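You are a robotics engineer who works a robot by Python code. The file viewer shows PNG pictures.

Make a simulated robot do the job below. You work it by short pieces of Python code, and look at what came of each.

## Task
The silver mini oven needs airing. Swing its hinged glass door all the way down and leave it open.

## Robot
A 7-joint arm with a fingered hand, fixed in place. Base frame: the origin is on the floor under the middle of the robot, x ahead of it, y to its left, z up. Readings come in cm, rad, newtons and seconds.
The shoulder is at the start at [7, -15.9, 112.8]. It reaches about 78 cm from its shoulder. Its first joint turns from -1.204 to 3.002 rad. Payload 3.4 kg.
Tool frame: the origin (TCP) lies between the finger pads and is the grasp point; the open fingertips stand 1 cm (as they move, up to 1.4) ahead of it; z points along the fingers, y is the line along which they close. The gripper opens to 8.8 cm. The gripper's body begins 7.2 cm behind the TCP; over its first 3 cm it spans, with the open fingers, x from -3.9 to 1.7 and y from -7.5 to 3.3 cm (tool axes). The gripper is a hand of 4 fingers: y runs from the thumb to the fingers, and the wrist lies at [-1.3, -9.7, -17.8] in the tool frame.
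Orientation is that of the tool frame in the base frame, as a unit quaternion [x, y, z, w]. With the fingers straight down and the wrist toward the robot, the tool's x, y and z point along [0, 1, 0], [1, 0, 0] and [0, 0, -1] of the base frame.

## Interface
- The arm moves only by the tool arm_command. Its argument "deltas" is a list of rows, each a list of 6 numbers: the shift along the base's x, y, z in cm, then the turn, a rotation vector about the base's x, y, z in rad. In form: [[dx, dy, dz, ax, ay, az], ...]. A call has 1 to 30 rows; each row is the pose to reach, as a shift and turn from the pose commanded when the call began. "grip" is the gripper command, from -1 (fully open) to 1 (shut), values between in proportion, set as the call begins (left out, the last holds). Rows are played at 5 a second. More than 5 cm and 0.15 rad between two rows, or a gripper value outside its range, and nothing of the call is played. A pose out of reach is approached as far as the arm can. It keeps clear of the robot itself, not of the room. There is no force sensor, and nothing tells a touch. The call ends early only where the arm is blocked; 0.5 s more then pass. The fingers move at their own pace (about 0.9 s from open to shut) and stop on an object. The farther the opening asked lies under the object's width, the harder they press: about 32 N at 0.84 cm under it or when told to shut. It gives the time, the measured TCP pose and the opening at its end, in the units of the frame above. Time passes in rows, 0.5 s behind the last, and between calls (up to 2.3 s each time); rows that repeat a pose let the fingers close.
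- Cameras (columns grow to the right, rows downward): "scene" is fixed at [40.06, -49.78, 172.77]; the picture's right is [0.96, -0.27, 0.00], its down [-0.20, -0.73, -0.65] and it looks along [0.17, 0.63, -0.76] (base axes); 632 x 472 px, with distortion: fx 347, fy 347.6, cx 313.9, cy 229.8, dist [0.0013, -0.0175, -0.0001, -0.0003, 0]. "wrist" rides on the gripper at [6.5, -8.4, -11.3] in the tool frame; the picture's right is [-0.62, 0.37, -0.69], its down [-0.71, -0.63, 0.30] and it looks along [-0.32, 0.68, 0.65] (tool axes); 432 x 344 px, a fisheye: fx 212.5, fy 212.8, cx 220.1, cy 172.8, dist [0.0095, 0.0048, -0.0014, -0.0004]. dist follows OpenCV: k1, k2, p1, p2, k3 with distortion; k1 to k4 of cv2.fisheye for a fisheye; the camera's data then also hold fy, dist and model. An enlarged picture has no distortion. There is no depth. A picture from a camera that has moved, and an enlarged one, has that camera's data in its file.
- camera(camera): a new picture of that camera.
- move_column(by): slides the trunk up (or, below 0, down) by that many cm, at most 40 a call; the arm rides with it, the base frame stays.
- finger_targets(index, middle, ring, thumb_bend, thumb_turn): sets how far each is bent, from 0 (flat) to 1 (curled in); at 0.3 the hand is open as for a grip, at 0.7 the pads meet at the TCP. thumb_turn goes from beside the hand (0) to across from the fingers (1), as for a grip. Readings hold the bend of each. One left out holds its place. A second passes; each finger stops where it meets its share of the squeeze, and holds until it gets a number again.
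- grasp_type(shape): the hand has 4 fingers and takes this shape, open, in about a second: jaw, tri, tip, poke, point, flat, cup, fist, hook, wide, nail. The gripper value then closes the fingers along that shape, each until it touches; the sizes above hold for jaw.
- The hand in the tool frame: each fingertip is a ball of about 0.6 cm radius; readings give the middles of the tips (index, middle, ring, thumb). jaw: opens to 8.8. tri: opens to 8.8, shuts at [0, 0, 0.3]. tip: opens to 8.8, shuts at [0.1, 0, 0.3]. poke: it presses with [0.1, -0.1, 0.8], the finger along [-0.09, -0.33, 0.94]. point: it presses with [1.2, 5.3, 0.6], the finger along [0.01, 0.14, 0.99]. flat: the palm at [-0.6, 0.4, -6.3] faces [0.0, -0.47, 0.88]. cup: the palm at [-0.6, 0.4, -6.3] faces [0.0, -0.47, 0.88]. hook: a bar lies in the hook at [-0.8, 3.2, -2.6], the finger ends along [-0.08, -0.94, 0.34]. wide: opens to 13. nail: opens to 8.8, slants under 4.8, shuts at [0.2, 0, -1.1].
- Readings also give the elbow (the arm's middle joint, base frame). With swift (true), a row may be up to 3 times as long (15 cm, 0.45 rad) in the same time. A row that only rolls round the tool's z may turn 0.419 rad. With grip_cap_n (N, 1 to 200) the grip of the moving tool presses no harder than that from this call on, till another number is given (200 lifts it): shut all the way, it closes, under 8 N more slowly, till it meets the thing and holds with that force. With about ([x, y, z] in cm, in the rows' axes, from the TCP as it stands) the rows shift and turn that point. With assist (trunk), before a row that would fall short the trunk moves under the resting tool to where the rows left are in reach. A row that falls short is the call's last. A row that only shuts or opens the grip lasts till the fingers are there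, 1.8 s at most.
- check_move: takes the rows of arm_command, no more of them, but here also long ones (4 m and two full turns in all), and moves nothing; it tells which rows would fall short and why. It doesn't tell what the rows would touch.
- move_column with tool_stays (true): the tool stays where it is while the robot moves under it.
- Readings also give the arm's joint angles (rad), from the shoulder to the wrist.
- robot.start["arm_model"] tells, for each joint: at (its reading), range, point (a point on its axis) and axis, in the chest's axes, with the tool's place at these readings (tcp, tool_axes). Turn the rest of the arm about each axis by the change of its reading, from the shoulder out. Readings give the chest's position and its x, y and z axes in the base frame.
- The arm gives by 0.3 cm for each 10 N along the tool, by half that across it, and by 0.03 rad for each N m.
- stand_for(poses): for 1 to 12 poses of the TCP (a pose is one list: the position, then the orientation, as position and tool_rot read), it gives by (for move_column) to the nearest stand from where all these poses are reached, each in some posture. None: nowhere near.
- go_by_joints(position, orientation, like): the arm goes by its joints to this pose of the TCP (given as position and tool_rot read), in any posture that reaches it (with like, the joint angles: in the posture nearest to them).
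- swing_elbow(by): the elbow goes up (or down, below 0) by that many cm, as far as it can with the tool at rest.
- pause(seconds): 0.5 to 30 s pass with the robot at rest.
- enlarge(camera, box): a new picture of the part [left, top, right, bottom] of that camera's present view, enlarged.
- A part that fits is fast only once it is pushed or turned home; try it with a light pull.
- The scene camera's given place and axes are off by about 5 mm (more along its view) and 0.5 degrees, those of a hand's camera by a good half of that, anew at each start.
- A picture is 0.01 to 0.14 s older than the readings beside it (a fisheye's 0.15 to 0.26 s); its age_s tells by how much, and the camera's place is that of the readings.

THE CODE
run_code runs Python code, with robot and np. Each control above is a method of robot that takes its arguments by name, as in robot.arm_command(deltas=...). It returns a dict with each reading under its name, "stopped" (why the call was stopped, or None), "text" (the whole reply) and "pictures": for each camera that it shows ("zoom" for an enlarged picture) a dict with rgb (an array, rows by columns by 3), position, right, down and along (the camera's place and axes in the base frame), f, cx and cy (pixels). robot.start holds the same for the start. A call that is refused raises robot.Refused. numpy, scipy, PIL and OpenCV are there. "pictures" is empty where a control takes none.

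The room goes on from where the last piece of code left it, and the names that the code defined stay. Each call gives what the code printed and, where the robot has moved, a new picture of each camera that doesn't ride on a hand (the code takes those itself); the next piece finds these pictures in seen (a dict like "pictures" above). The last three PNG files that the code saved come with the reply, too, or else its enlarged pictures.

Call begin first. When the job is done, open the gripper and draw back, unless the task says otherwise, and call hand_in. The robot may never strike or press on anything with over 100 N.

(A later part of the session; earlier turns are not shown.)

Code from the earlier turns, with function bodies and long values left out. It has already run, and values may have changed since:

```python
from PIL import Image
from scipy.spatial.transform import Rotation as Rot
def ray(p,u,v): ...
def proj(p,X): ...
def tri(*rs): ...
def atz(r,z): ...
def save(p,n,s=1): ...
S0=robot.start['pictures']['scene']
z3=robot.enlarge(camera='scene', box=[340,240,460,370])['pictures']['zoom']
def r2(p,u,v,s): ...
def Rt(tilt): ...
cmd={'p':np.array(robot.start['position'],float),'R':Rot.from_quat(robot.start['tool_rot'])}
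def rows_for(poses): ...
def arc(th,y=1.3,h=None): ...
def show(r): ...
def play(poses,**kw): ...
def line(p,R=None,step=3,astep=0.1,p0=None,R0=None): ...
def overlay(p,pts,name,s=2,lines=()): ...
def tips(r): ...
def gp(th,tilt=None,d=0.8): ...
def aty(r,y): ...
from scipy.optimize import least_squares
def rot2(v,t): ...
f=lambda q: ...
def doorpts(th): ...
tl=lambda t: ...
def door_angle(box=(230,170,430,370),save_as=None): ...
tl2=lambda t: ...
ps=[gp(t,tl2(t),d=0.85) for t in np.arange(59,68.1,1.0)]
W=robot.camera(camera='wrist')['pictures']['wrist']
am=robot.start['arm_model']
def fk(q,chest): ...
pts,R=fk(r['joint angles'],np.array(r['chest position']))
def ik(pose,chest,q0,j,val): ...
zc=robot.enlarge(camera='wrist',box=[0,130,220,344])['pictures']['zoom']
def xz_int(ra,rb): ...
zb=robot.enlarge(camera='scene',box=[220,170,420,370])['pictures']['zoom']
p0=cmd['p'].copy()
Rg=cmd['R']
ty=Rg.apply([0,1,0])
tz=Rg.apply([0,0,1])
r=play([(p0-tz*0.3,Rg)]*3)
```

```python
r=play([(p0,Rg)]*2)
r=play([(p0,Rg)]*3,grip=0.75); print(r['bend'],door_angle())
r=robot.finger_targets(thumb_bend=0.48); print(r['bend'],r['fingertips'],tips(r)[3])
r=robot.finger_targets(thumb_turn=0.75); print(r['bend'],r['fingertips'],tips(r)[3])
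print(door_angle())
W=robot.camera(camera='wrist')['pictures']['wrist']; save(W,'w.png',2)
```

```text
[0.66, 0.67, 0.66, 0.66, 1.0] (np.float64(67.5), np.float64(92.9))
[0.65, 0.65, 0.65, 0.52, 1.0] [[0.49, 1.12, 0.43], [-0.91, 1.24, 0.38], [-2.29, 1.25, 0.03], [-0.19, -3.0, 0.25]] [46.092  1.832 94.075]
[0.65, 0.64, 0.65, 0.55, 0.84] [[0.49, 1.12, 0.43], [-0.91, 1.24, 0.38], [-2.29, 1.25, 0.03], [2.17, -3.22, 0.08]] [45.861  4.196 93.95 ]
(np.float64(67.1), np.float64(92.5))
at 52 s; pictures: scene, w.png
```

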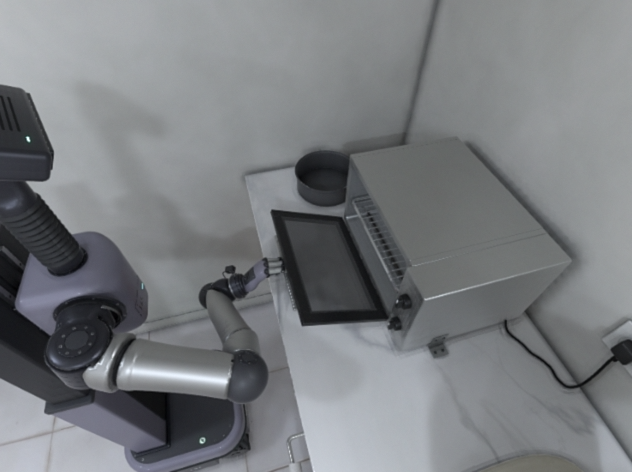

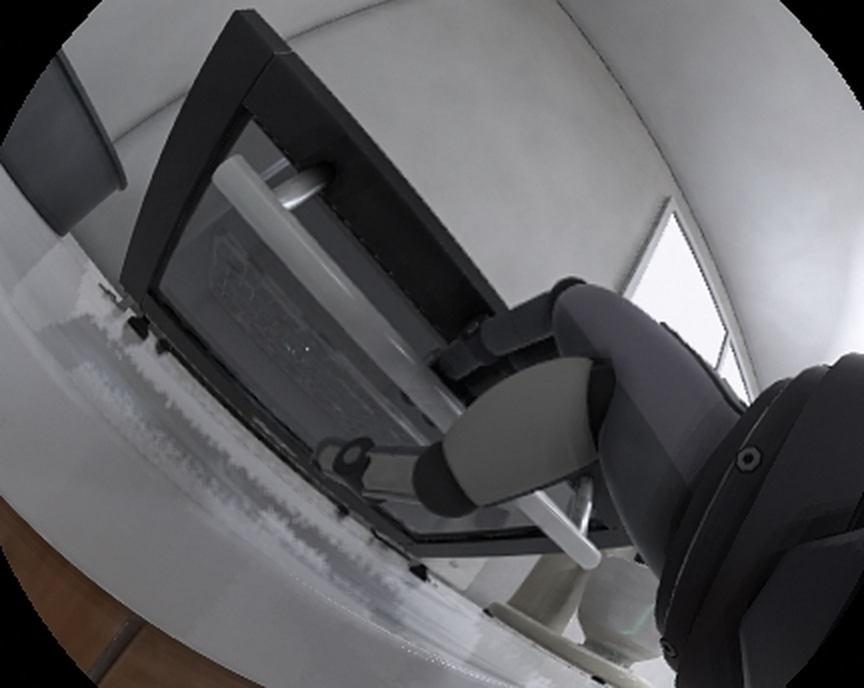

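```python
for tt in (0.55,0.35,0.15,0.0):
    r=robot.finger_targets(thumb_turn=tt); print(r['bend'],r['fingertips'][3],tips(r)[3])
    if tips(r)[3][2]<92.6: break
print(door_angle())
W=robot.camera(camera='wrist')['pictures']['wrist']; save(W,'w.png',2)
zb=robot.enlarge(camera='scene',box=[215,230,315,305])['pictures']['zoom']; save(zb,'zb.png',1.5)
```

```text
[0.65, 0.64, 0.65, 0.5, 0.66] [4.41, -3.13, -0.55] [45.308  6.436 94.267]
[0.65, 0.64, 0.65, 0.52, 0.48] [6.15, -2.65, -1.74] [44.368  8.174 95.145]
[0.65, 0.64, 0.65, 0.53, 0.25] [7.42, -2.1, -3.42] [42.993  9.441 96.259]
[0.65, 0.64, 0.65, 0.47, 0.06] [8.48, -0.83, -5.86] [41.161 10.495 98.314]
(np.float64(67.1), np.float64(92.5))
at 57 s; pictures: scene, w.png, zb.png
```

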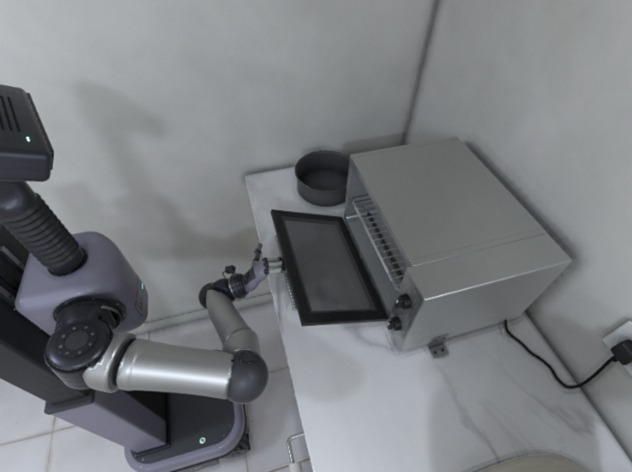

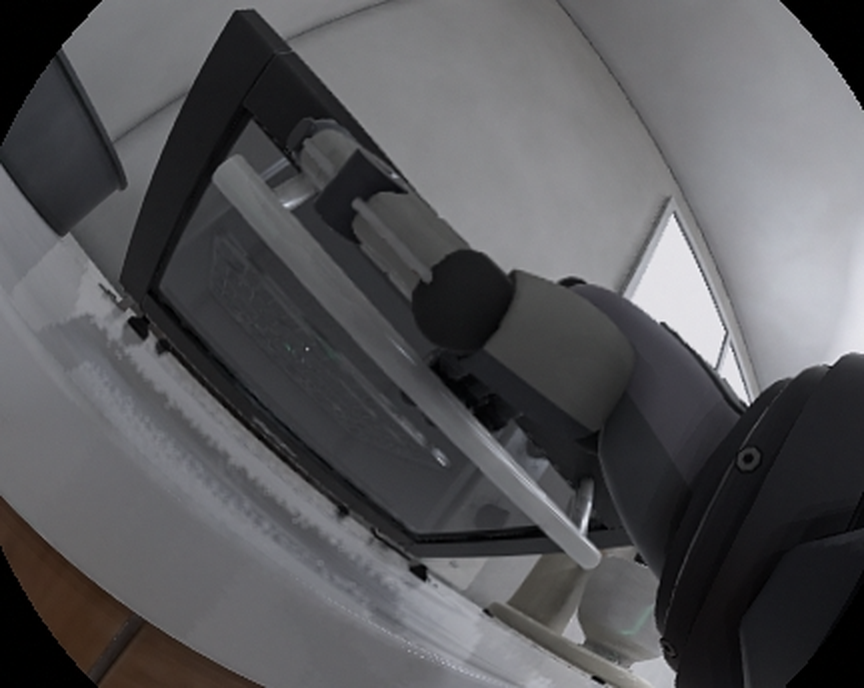

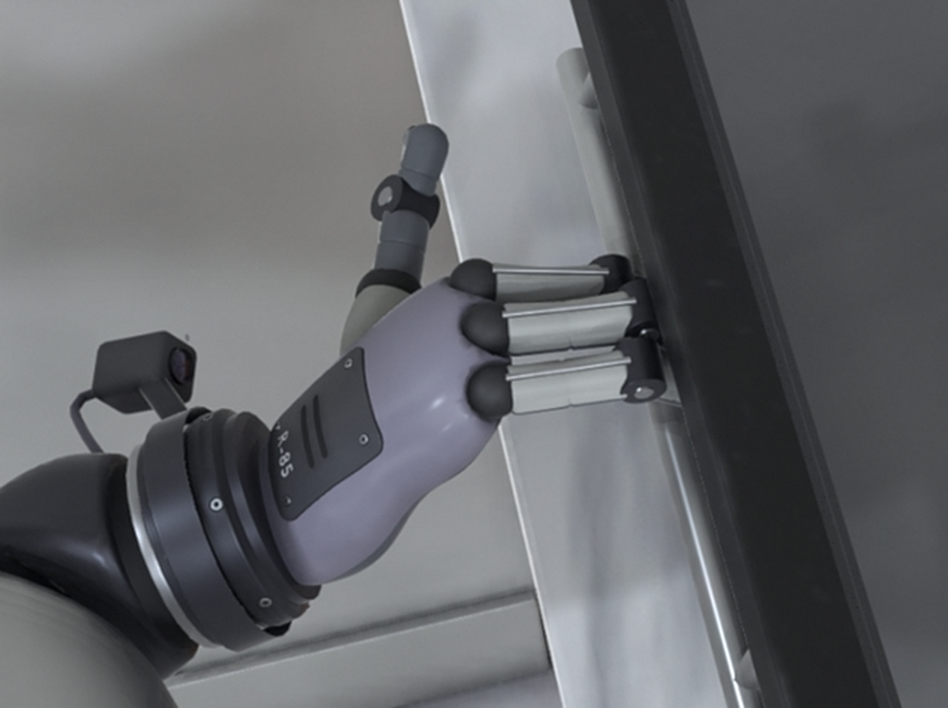

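```python
r=robot.finger_targets(thumb_turn=0.0,thumb_bend=0.58); print(r['bend'],r['fingertips'][3],tips(r)[3])
tl3=lambda t:69.3+(t-68)*0.95
print(robot.check_move(deltas=rows_for([gp(t,tl3(t),d=0.85) for t in np.arange(69,85.1,1.0)]))['text'])
cur=68
for tgt in (70,72,74,76):
    ps=[gp(t,tl3(t),d=0.85) for t in np.arange(cur+0.5,tgt+0.01,0.5)]
    r=play(ps+[ps[-1]]); cur=tgt
    a=door_angle(box=(220,170,420,370),save_as='zb.png')
    print(tgt,a,np.array(r['position'])-cmd['p'],r['bend'],r['elbow'],r['joint angles'])
    if r['stopped'] or abs(a[0]-tgt)>2: break
W=robot.camera(camera='wrist')['pictures']['wrist']; save(W,'w.png',2)
```

```text
[0.65, 0.64, 0.65, 0.56, 0.05] [8.17, 0.06, -5.77] [41.559 10.18  99.113]
every row is in reach
fingertips at the last pose, as now bent (base frame): [[47.3, 2.5, 91.8], [47.2, 1.1, 91.9], [46.9, -0.3, 91.9], [41.1, 10.2, 91.3]]
70 (np.float64(69.0), np.float64(93.5)) [-0.029  0.12  -0.038] [0.65, 0.64, 0.65, 0.56, 0.05] [31.59, -25.84, 103.34] [1.279, 0.466, 1.121, 2.152, -0.792, 1.915, -1.347]
72 (np.float64(70.9), np.float64(93.9)) [ 0.03   0.05  -0.015] [0.65, 0.64, 0.65, 0.56, 0.05] [30.21, -26.78, 100.74] [1.157, 0.49, 1.194, 2.11, -0.929, 1.857, -1.389]
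74 (np.float64(73.0), np.float64(93.8)) [-0.067  0.07   0.011] [0.65, 0.64, 0.65, 0.56, 0.05] [28.83, -27.06, 98.54] [1.049, 0.506, 1.258, 2.07, -1.037, 1.796, -1.414]
76 (np.float64(75.2), np.float64(94.9)) [-0.02  -0.05  -0.071] [0.65, 0.64, 0.65, 0.56, 0.05] [28.69, -26.85, 98.01] [1.035, 0.496, 1.236, 2.026, -1.082, 1.808, -1.381]
at 63 s; pictures: scene, zb.png, w.png
```

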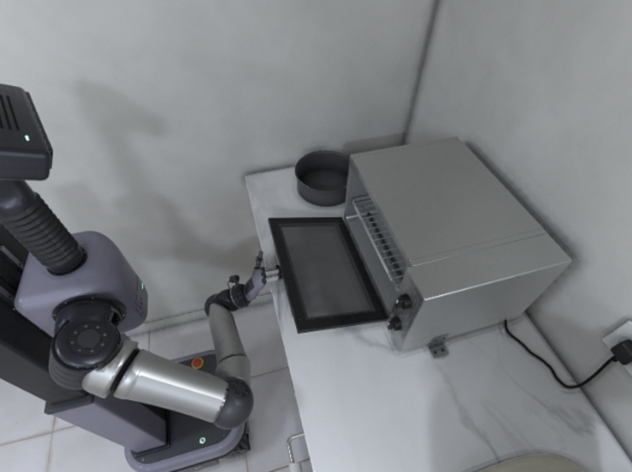

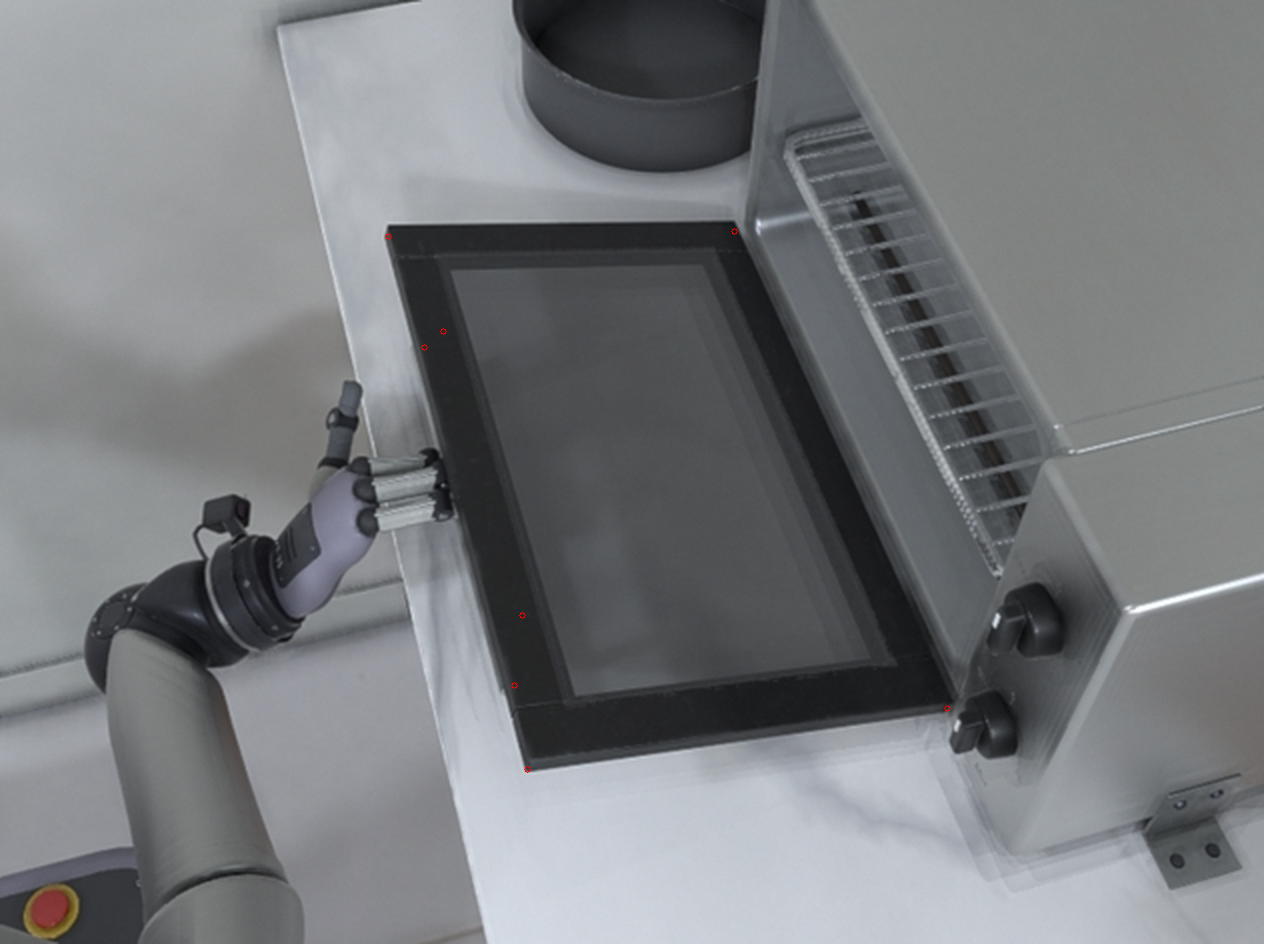

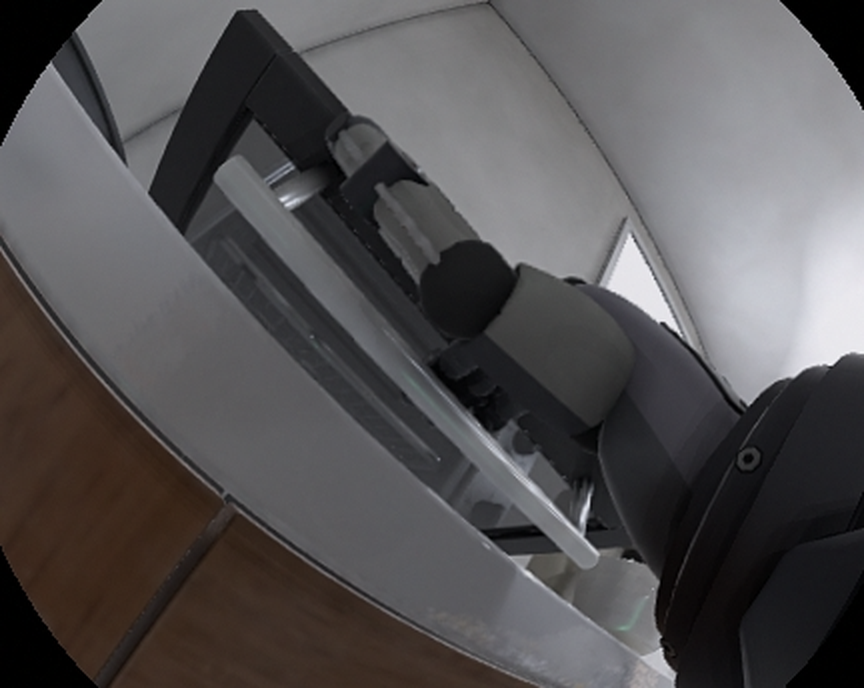

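```python
for tgt in (77,78,79,80,81,82):
    ps=[gp(t,tl3(t),d=0.85) for t in np.arange(cur+0.5,tgt+0.01,0.5)]
    r=play(ps+[ps[-1]]); cur=tgt
    a=door_angle(box=(220,170,420,370),save_as='zb.png')
    print(tgt,a,np.array(r['position'])-cmd['p'],r['bend'],r['fingertips'][1],r['elbow'],tips(r)[3])
    if r['stopped'] or abs(a[0]-(tgt-0.9))>0.7: break
W=robot.camera(camera='wrist')['pictures']['wrist']; save(W,'w.png',2)
```

```text
77 (np.float64(75.9), np.float64(95.1)) [-0.011  0.06   0.008] [0.65, 0.64, 0.65, 0.56, 0.05] [-0.92, 1.33, 0.36] [28.0, -27.02, 96.9] [41.271 10.304 94.986]
78 (np.float64(76.9), np.float64(94.2)) [-0.088  0.    -0.002] [0.65, 0.64, 0.65, 0.56, 0.05] [-0.92, 1.33, 0.36] [27.8, -26.94, 96.66] [41.152 10.229 94.538]
79 (np.float64(77.9), np.float64(95.3)) [ 0.088  0.08  -0.013] [0.65, 0.64, 0.65, 0.56, 0.05] [-0.92, 1.33, 0.36] [27.84, -26.52, 96.69] [41.312 10.312 94.048]
80 (np.float64(79.0), np.float64(94.4)) [ 0.087 -0.04   0.016] [0.65, 0.64, 0.65, 0.56, 0.05] [-0.92, 1.33, 0.36] [27.59, -26.69, 96.32] [41.282 10.183 93.568]
81 (np.float64(80.0), np.float64(93.8)) [-0.1   -0.01   0.025] [0.65, 0.64, 0.65, 0.56, 0.05] [-0.92, 1.33, 0.36] [27.64, -26.54, 96.56] [41.097 10.204 93.205]
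82 (np.float64(80.9), np.float64(93.2)) [-0.093 -0.02  -0.076] [0.65, 0.64, 0.65, 0.56, 0.05] [-0.92, 1.33, 0.36] [27.95, -26.18, 96.03] [41.143 10.217 92.618]
at 68 s; pictures: scene, zb.png, w.png
```

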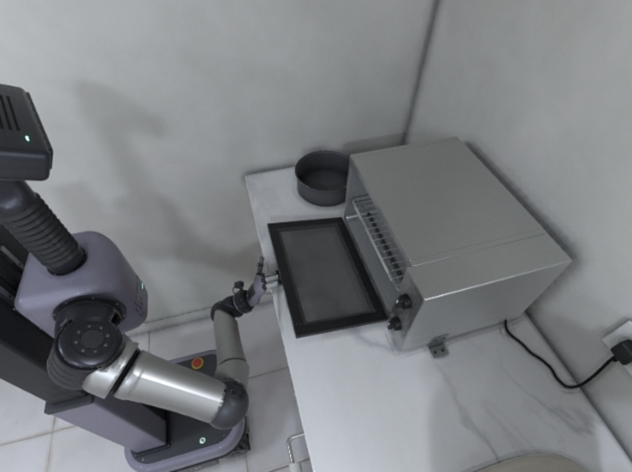

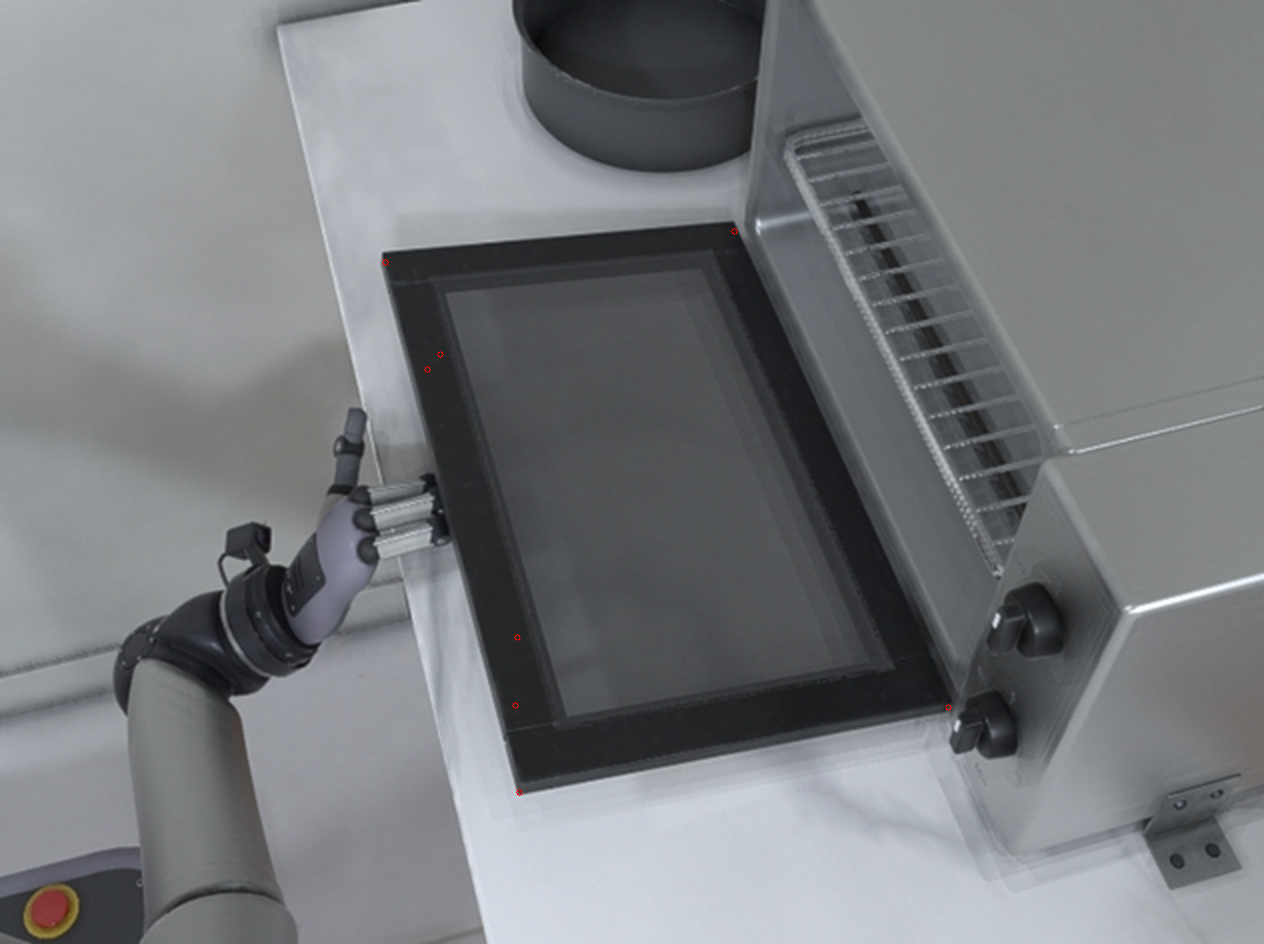

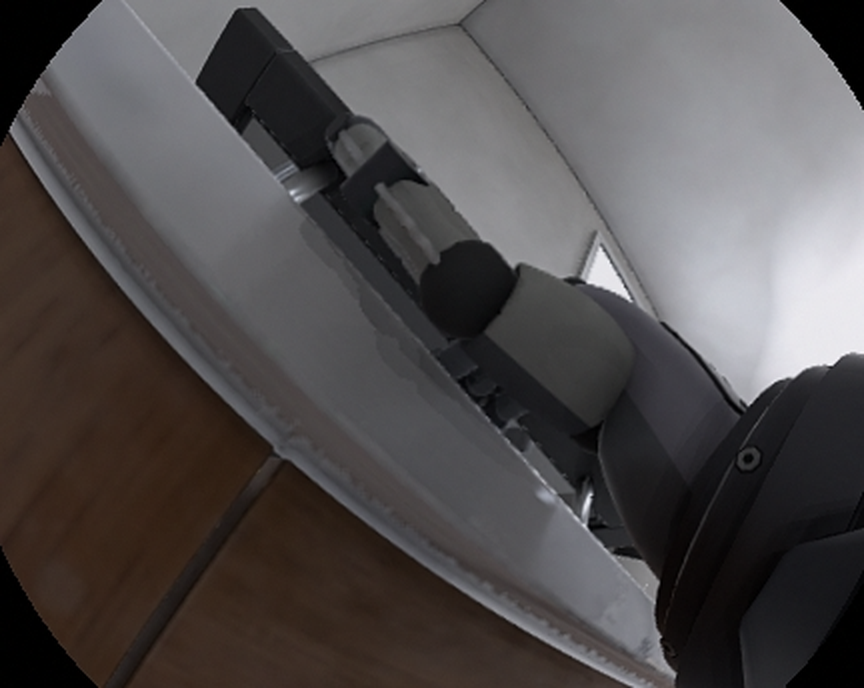

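```python
for tgt in (82.5,83,83.5,84,84.5):
    ps=[gp(tgt,tl3(82),d=0.85)]*3
    r=play(ps); cur=tgt
    a=door_angle(box=(220,170,420,370),save_as='zb.png')
    print(tgt,a,np.array(r['position'])-cmd['p'],r['bend'],r['fingertips'][1],r['chest position'],tips(r)[3])
    if r['stopped'] or abs(a[0]-(tgt-1.05))>0.7: break
for tgt in (cur-1,cur-2,cur-3):
    r=play([gp(tgt,tl3(82),d=0.7)]*3)
    a=door_angle(box=(220,170,420,370),save_as='zb.png')
    print('up',tgt,a,np.array(r['position'])-cmd['p'],r['bend'])
cur=tgt
```

```text
82.5 (np.float64(81.3), np.float64(93.1)) [-0.016 -0.09   0.065] [0.65, 0.64, 0.65, 0.56, 0.05] [-0.92, 1.33, 0.36] [-0.03, -0.08, 112.09] [41.2   10.125 92.57 ]
83 (np.float64(81.9), np.float64(92.7)) [-0.051  0.01   0.056] [0.65, 0.64, 0.65, 0.56, 0.05] [-0.92, 1.33, 0.36] [-0.02, -0.08, 112.09] [41.194 10.236 92.358]
83.5 (np.float64(82.3), np.float64(92.2)) [-0.107  0.12  -0.053] [0.65, 0.64, 0.65, 0.56, 0.05] [-0.92, 1.33, 0.36] [-0.03, -0.08, 112.09] [41.156 10.346 92.068]
84 (np.float64(82.6), np.float64(92.2)) [-0.036  0.05   0.008] [0.65, 0.64, 0.65, 0.56, 0.05] [-0.92, 1.33, 0.36] [-0.03, -0.08, 112.09] [41.23  10.265 91.94 ]
84.5 (np.float64(83.1), np.float64(92.1)) [0.035 0.13  0.168] [0.65, 0.64, 0.65, 0.56, 0.05] [-0.92, 1.33, 0.36] [-0.03, -0.08, 112.09] [41.32  10.345 91.91 ]
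up 83.5 (np.float64(82.4), np.float64(92.4)) [0.031 0.28  0.008] [0.65, 0.64, 0.65, 0.56, 0.05]
up 82.5 (np.float64(81.6), np.float64(93.0)) [-0.057  0.03   0.056] [0.65, 0.64, 0.65, 0.56, 0.05]
up 81.5 (np.float64(80.7), np.float64(93.8)) [ 0.047  0.01  -0.067] [0.65, 0.64, 0.65, 0.56, 0.05]
at 73 s; pictures: scene, zb.png
```

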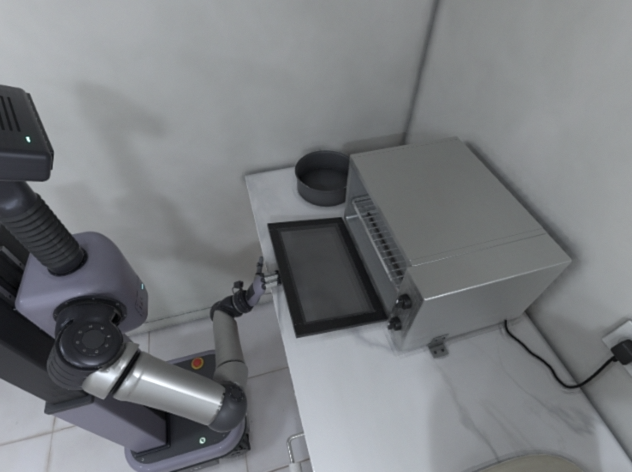

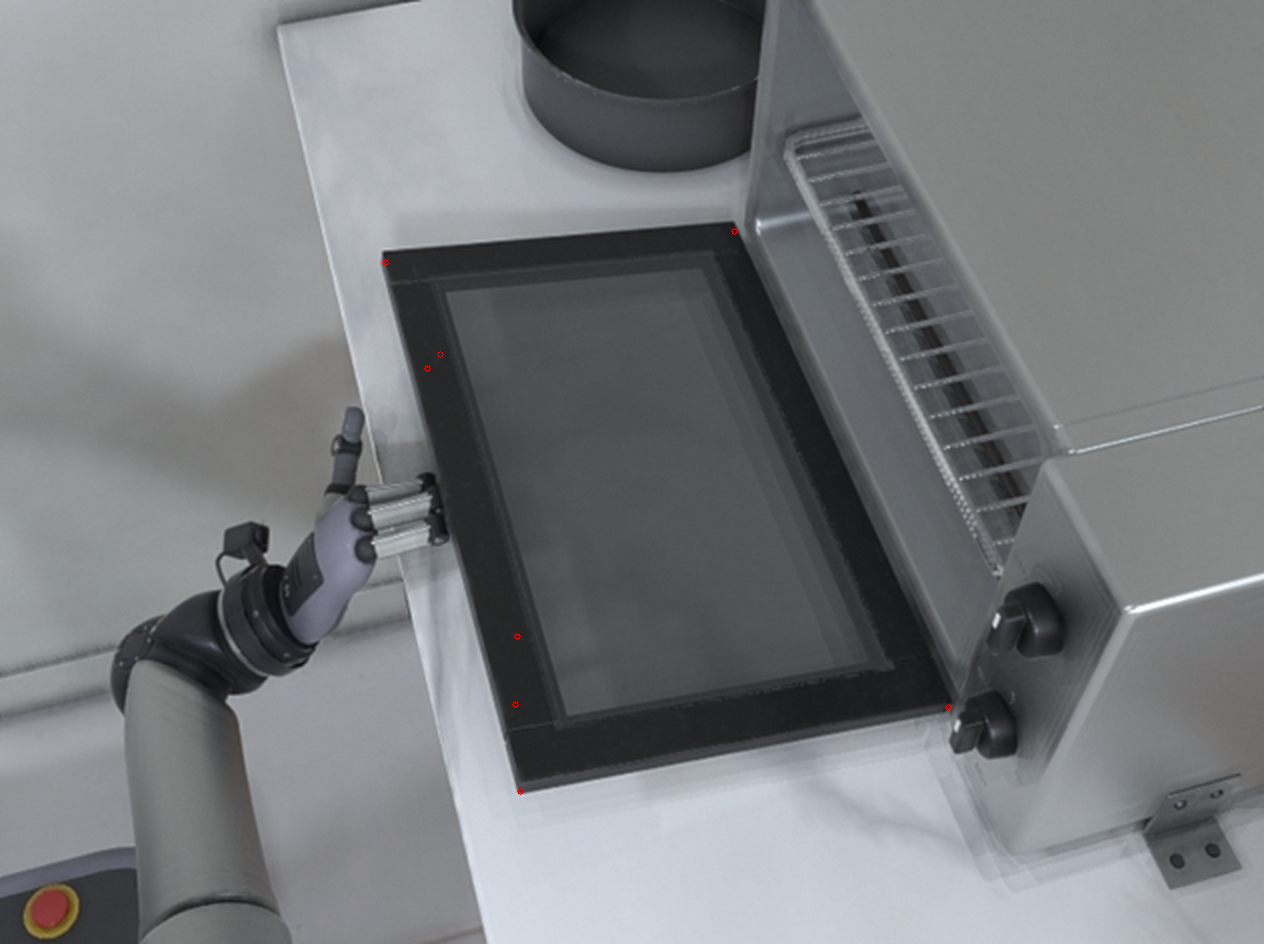

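```python
zz=robot.enlarge(camera='wrist',box=[190,140,270,220])['pictures']['zoom']
P=np.array(r['position']);Rr=Rot.from_quat(r['tool_rot'])
def tool_pt(u,v,x):
    o,d=r2(zz,u,v,2); o=Rr.inv().apply(o-P); d=Rr.inv().apply(d)
    return o+d*(x-o[0])/d[0]
for x in (1.0,1.3,1.6):
    print(x,'PIP',tool_pt(505,225,x),'DIP',tool_pt(283,385,x))
ps=[gp(t,tl3(t),d=0.7) for t in np.arange(81,74.9,-1)]
r=play(ps+[ps[-1]]); cur=75
print('base',door_angle(),np.array(r['position'])-cmd['p'])
for dt in (4,8,12,6,0):
    ps=line(*gp(75,tl3(75)+dt,d=0.7),astep=0.03)
    r=play(ps+[ps[-1]])
    print(dt,door_angle(),np.array(r['position'])-cmd['p'],tips(r)[3],r['elbow'])
    if dt==12:
        zb=robot.enlarge(camera='scene',box=[245,245,305,295])['pictures']['zoom']; save(zb,'zb.png',1.5)
        W=robot.camera(camera='wrist')['pictures']['wrist']; save(W,'w.png',2)
```

```text
1.0 PIP [ 1.     3.97  -1.672] DIP [1.    2.973 0.179]
1.3 PIP [ 1.3    3.298 -2.195] DIP [ 1.3    2.356 -0.444]
1.6 PIP [ 1.6    2.626 -2.717] DIP [ 1.6    1.738 -1.068]
base (np.float64(74.2), np.float64(98.6)) [-0.04   0.08  -0.056]
4 (np.float64(74.7), np.float64(94.0)) [-0.1    0.11   0.076] [40.942 10.296 95.688] [27.77, -27.14, 96.84]
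8 (np.float64(75.3), np.float64(95.4)) [-0.057  0.07   0.068] [40.952 10.275 95.321] [27.92, -26.81, 96.32]
12 (np.float64(75.9), np.float64(95.1)) [ 0.11   0.01  -0.001] [41.078 10.21  94.916] [27.74, -26.54, 96.22]
6 (np.float64(75.2), np.float64(95.3)) [ 0.096 -0.04   0.042] [41.128 10.163 95.47 ] [27.55, -27.1, 96.63]
0 (np.float64(74.2), np.float64(96.7)) [-0.17  -0.05   0.054] [40.971 10.156 95.951] [27.78, -27.37, 96.57]
at 81 s; pictures: scene, zb.png, w.png
```

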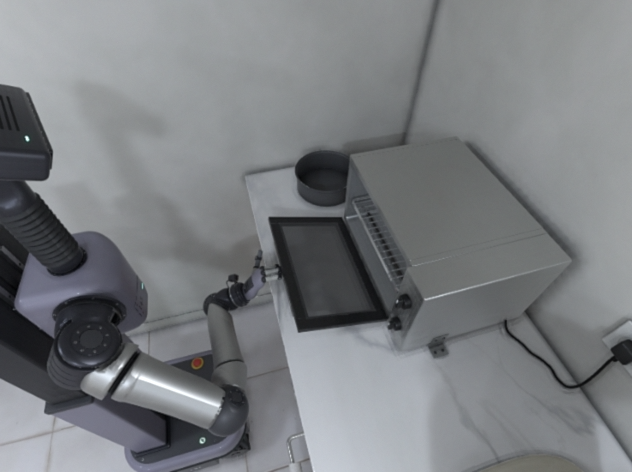

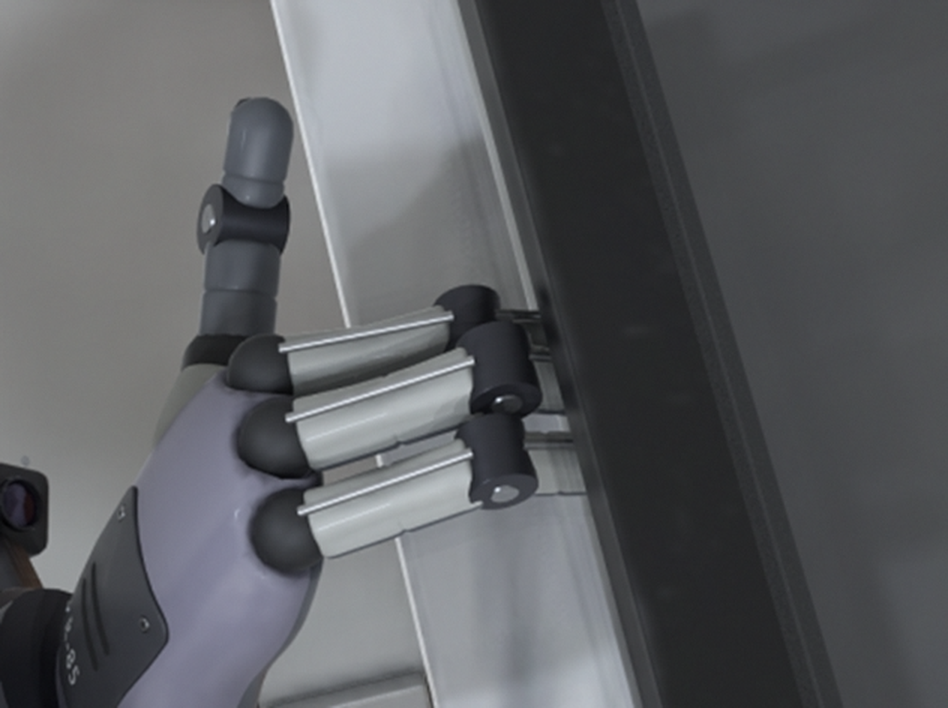

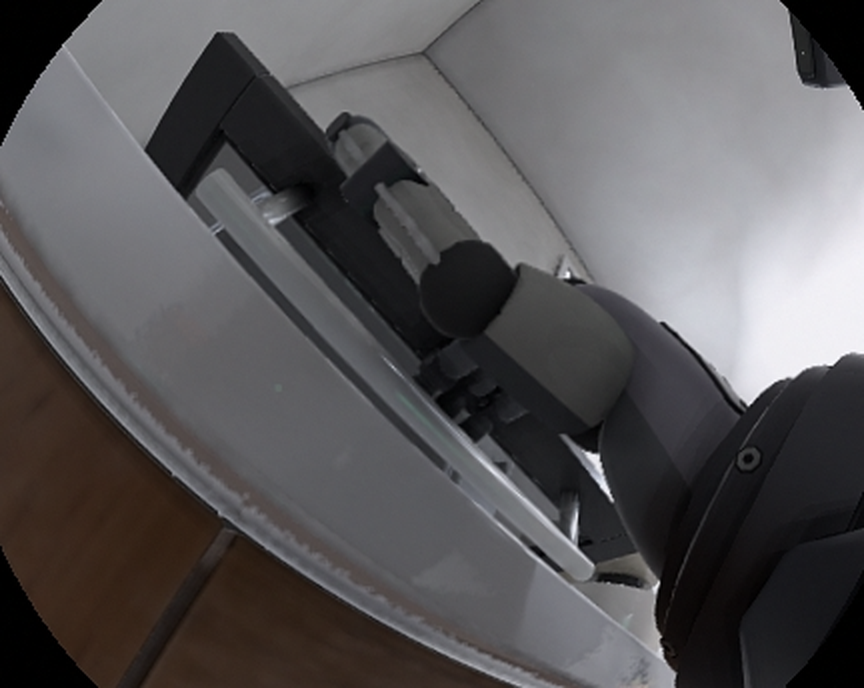

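```python
ps=[gp(t,tl3(75)+(87-tl3(75))*(t-75)/6.5,d=0.7-0.3*(t-75)/6.5) for t in np.arange(75.5,81.6,0.5)]
r=play(ps+[ps[-1]]); print(door_angle(),np.array(r['position'])-cmd['p'],tips(r))
for d in (0.1,-0.2,-0.5,-0.9,-1.4,-2.0,-3.0):
    ps=line(*gp(81.5,87,d=d),step=0.25)
    r=play(ps+[ps[-1]])
    print(d,door_angle(box=(220,170,420,370),save_as='zb.png'),np.array(r['position'])-cmd['p'],r['bend'])
    if r['stopped']: break
W=robot.camera(camera='wrist')['pictures']['wrist']; save(W,'w.png',2)
```

```text
(np.float64(81.6), np.float64(93.3)) [ 0.112 -0.03   0.024] [[46.837  2.461 93.221]
 [46.869  1.012 93.473]
 [46.44  -0.318 93.381]
 [40.803 10.182 92.567]]
0.1 (np.float64(81.9), np.float64(92.8)) [ 0.162 -0.09   0.068] [0.65, 0.64, 0.65, 0.56, 0.05]
-0.2 (np.float64(82.1), np.float64(92.9)) [-0.009  0.12   0.063] [0.65, 0.64, 0.65, 0.56, 0.05]
-0.5 (np.float64(82.5), np.float64(92.5)) [-0.039  0.12   0.067] [0.65, 0.64, 0.65, 0.56, 0.05]
-0.9 (np.float64(83.1), np.float64(92.2)) [-0.1    0.01   0.006] [0.65, 0.64, 0.65, 0.56, 0.05]
-1.4 (np.float64(83.1), np.float64(92.1)) [ 0.06  0.14 -0.01] [0.65, 0.63, 0.65, 0.56, 0.05]
-2.0 (np.float64(83.1), np.float64(92.0)) [ 0.079 -0.03  -0.061] [0.65, 0.63, 0.65, 0.56, 0.05]
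-3.0 (np.float64(83.1), np.float64(92.0)) [0.077 0.11  0.036] [0.65, 0.63, 0.65, 0.56, 0.05]
at 89 s; pictures: scene, zb.png, w.png
```

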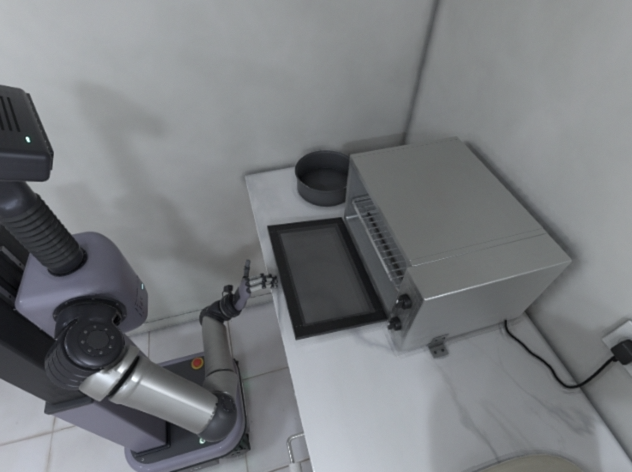

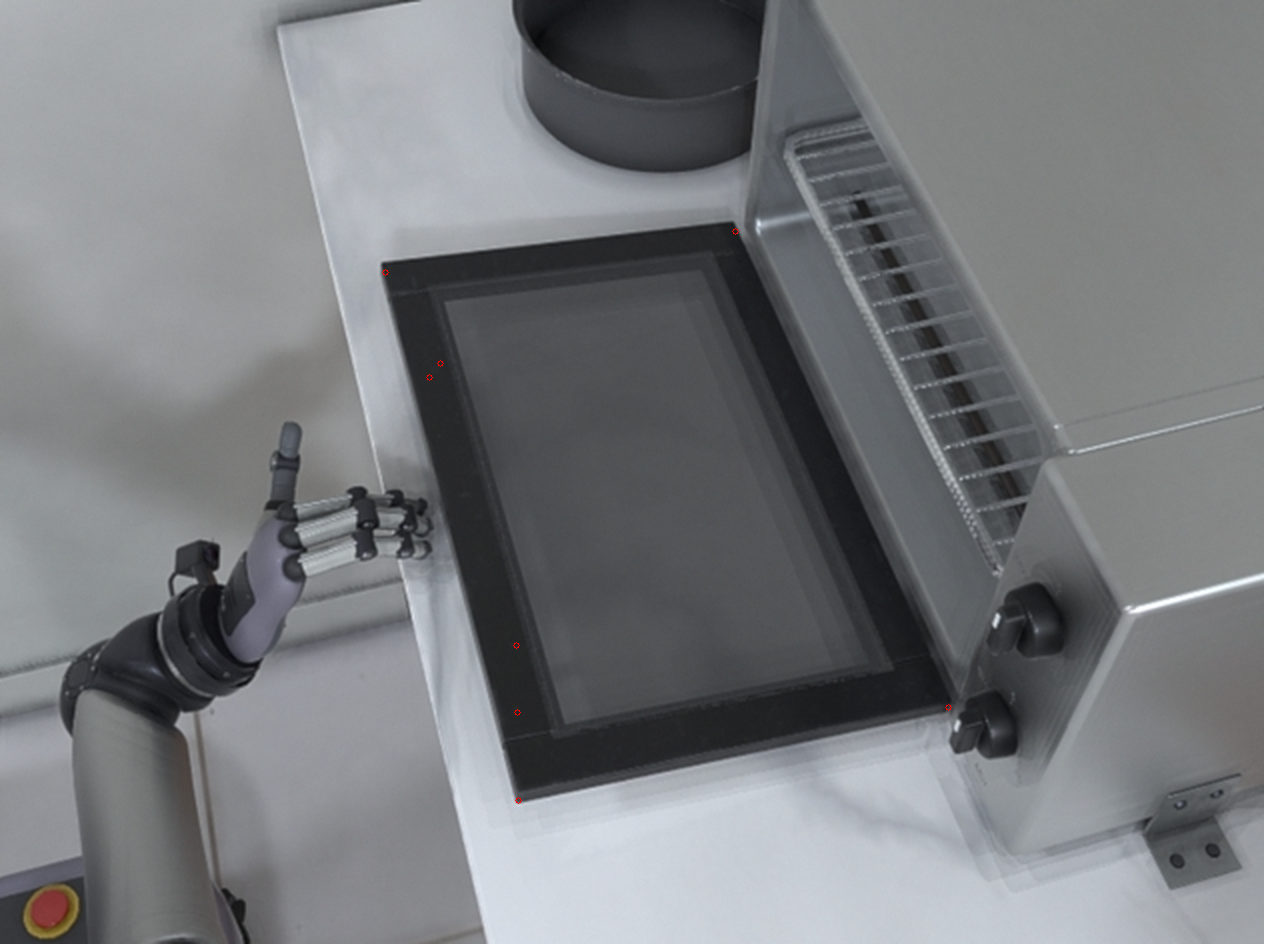

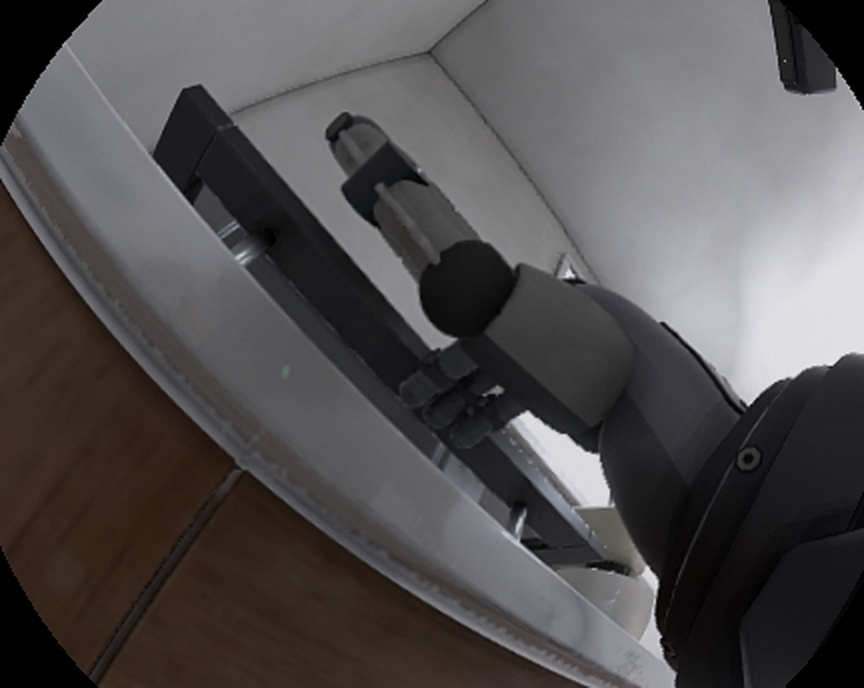

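```python
ps=line((40.5,2,93),Rt(85),step=1)
ps+=line((40.5,2,98),Rt(78),step=1,p0=ps[-1][0],R0=ps[-1][1])
c=robot.check_move(deltas=rows_for(ps)); print(c['text'])
if 'every row is in reach' in c['text']:
    r=play(ps+[ps[-1]]); show(r)
    W=robot.camera(camera='wrist')['pictures']['wrist']; save(W,'w.png',2); print(W['position'])
    uv=proj(W,[[46,10,91.5]])[0]; print(uv)
    zz=robot.enlarge(camera='wrist',box=[int(uv[0]-60),int(uv[1]-60),int(uv[0]+60),int(uv[1]+60)])['pictures']['zoom']; save(zz,'za.png',2)
    print(door_angle())
```

```text
every row is in reach
fingertips at the last pose, as now bent (base frame): [[41.1, 2.5, 99.0], [41.1, 1.1, 99.2], [40.7, -0.3, 99.2], [35.0, 10.2, 99.3]]
{'time': 91.3, 'stopped': None, 'position': [40.46, 2.02, 97.98], 'tool_rot': [0.549, 0.548, 0.446, 0.446], 'finger_gap': 8.31, 'bend': [0.65, 0.63, 0.65, 0.56, 0.05], 'joint angles': [0.752, 0.557, 1.45, 2.264, -1.335, 1.703, -1.677], 'elbow': [24.0, -28.11, 93.42], 'chest position': [0.05, -0.16, 111.9]}
[27.7   8.6  92.25]
[ 62.256 205.65 ]
(np.float64(83.1), np.float64(91.4))
at 91 s; pictures: scene, w.png, za.png
```

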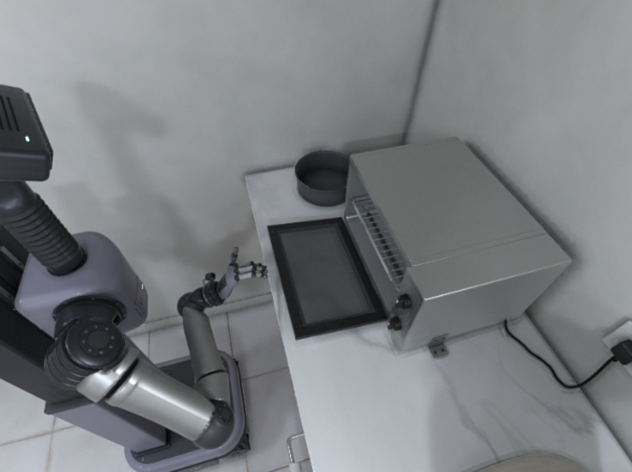

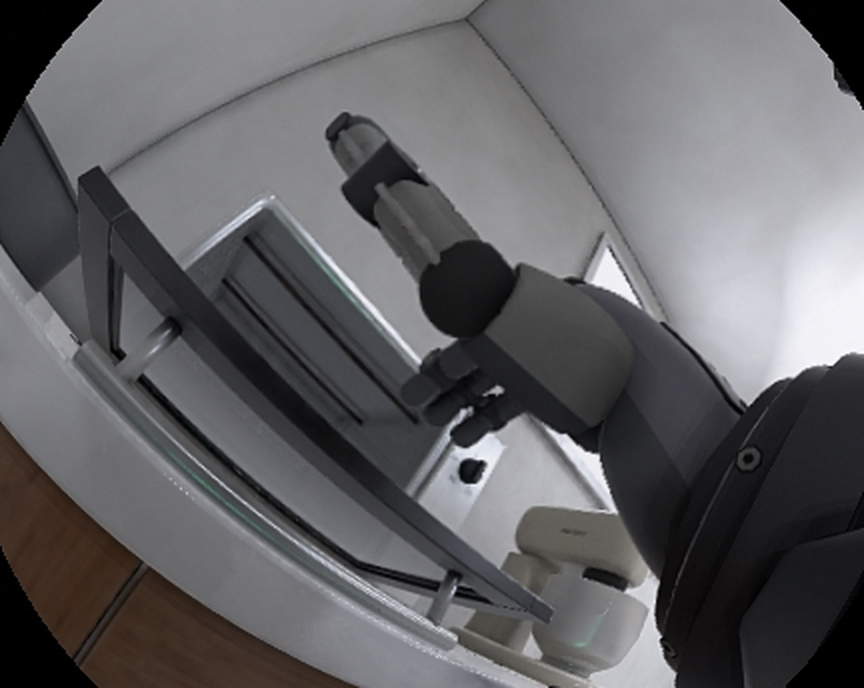

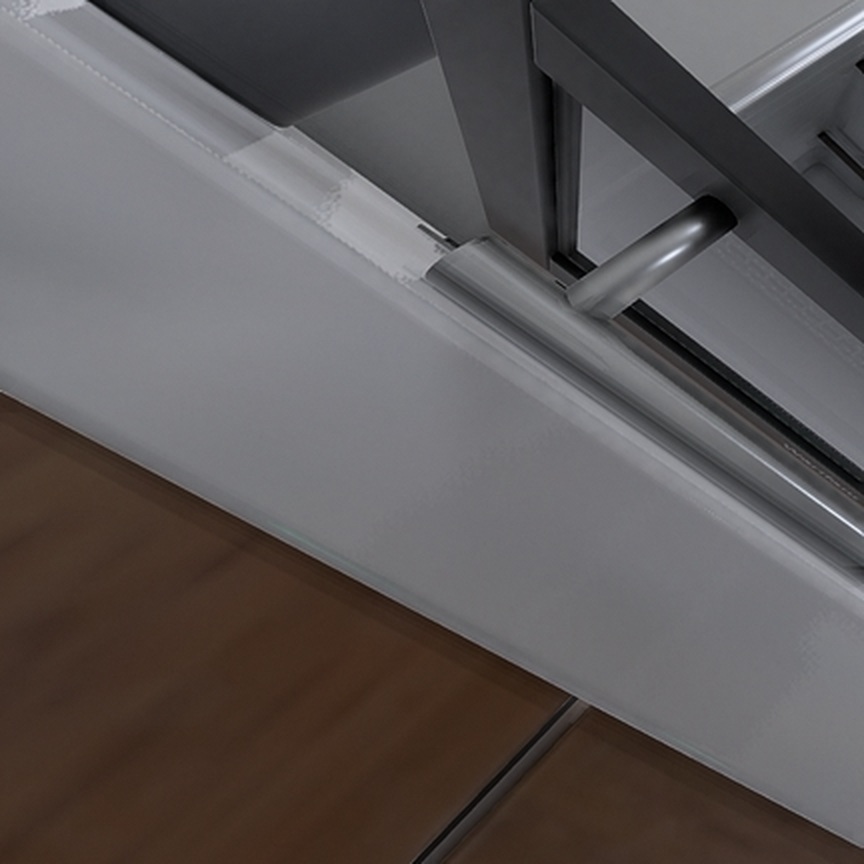

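```python
ps=line((40.5,3,106),Rt(68),step=1.5,astep=0.05)
ps+=line((39,10,122),Rt(35),step=1.5,astep=0.05,p0=ps[-1][0],R0=ps[-1][1])
c=robot.check_move(deltas=rows_for(ps)); print(len(ps),c['text'])
if 'every row is in reach' in c['text']:
    r=play(ps+[ps[-1]]); show(r)
    r=robot.grasp_type(shape='jaw')
    r=play([(cmd['p'],cmd['R'])]*3,grip=-1)
    r=robot.pause(seconds=4); show(r)
    print(door_angle())
    zb=robot.enlarge(camera='scene',box=[230,130,490,380])['pictures']['zoom']; save(zb,'zb.png',1.5)
    zk=robot.enlarge(camera='scene',box=[340,240,460,370])['pictures']['zoom']
    Image.fromarray(np.hstack([z3['rgb'],zk['rgb']])).save('knobs.png')
```

```text
18 would fall short: row 14, 15, 16, 17, 18 (row 14: the arm would meet the robot's body; short by 0.4 cm and 0.017 rad; another posture of the arm reaches the last pose; with assist the robot looks for a place from which the rows are in reach)
fingertips at the last pose, as now bent (base frame): [[40.1, 10.5, 122.3], [40.3, 9.1, 122.5], [40.0, 7.7, 122.7], [35.9, 18.2, 126.7]]
at 91 s; pictures: scene
```

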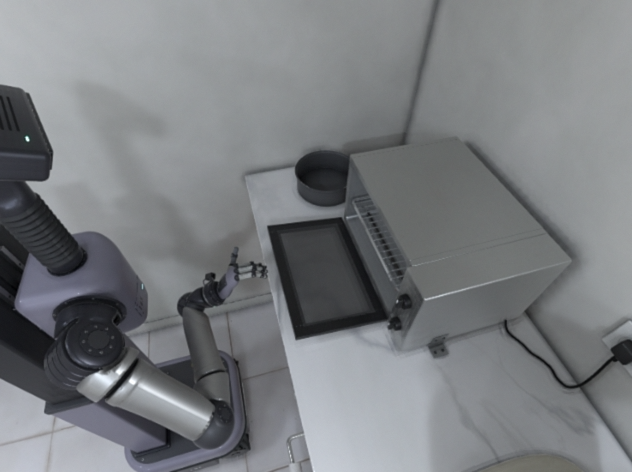

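```python
ps=line((42,2,106),Rt(68),step=1.5,astep=0.05)
ps+=line((46,2,120),Rt(45),step=1.5,astep=0.05,p0=ps[-1][0],R0=ps[-1][1])
c=robot.check_move(deltas=rows_for(ps)); print(len(ps),c['text'])
if 'every row is in reach' in c['text']:
    r=play(ps+[ps[-1]]); show(r)
    r=robot.grasp_type(shape='jaw')
    r=play([(cmd['p'],cmd['R'])]*3,grip=-1)
    r=robot.pause(seconds=4); show(r)
    print(door_angle())
    zb=robot.enlarge(camera='scene',box=[230,130,490,380])['pictures']['zoom']; save(zb,'zb.png',1.5)
    zk=robot.enlarge(camera='scene',box=[340,240,460,370])['pictures']['zoom']
    Image.fromarray(np.hstack([z3['rgb'],zk['rgb']])).save('knobs.png')
```

```text
16 every row is in reach
fingertips at the last pose, as now bent (base frame): [[47.0, 2.5, 120.5], [47.2, 1.1, 120.7], [46.8, -0.3, 120.9], [42.1, 10.2, 124.1]]
{'time': 95.2, 'stopped': None, 'position': [46.06, 1.93, 120.12], 'tool_rot': [0.654, 0.653, 0.269, 0.27], 'finger_gap': 8.31, 'bend': [0.64, 0.63, 0.65, 0.56, 0.05], 'joint angles': [1.108, 0.009, 2.468, 2.276, -0.211, 2.009, -2.583], 'elbow': [33.27, -14.1, 101.5], 'chest position': [0.07, -0.05, 111.99]}
{'time': 100.8, 'stopped': None, 'position': [46.06, 1.97, 120.1], 'tool_rot': [0.654, 0.653, 0.27, 0.271], 'finger_gap': 8.52, 'bend': [0.32, 0.3, 0.3, 0.3, 0.97], 'joint angles': [1.108, 0.01, 2.466, 2.276, -0.213, 2.009, -2.581], 'elbow': [33.27, -14.1, 101.5], 'chest position': [0.07, -0.01, 111.99]}
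(np.float64(83.1), np.float64(89.3))
at 101 s; pictures: scene, zb.png, knobs.png
```

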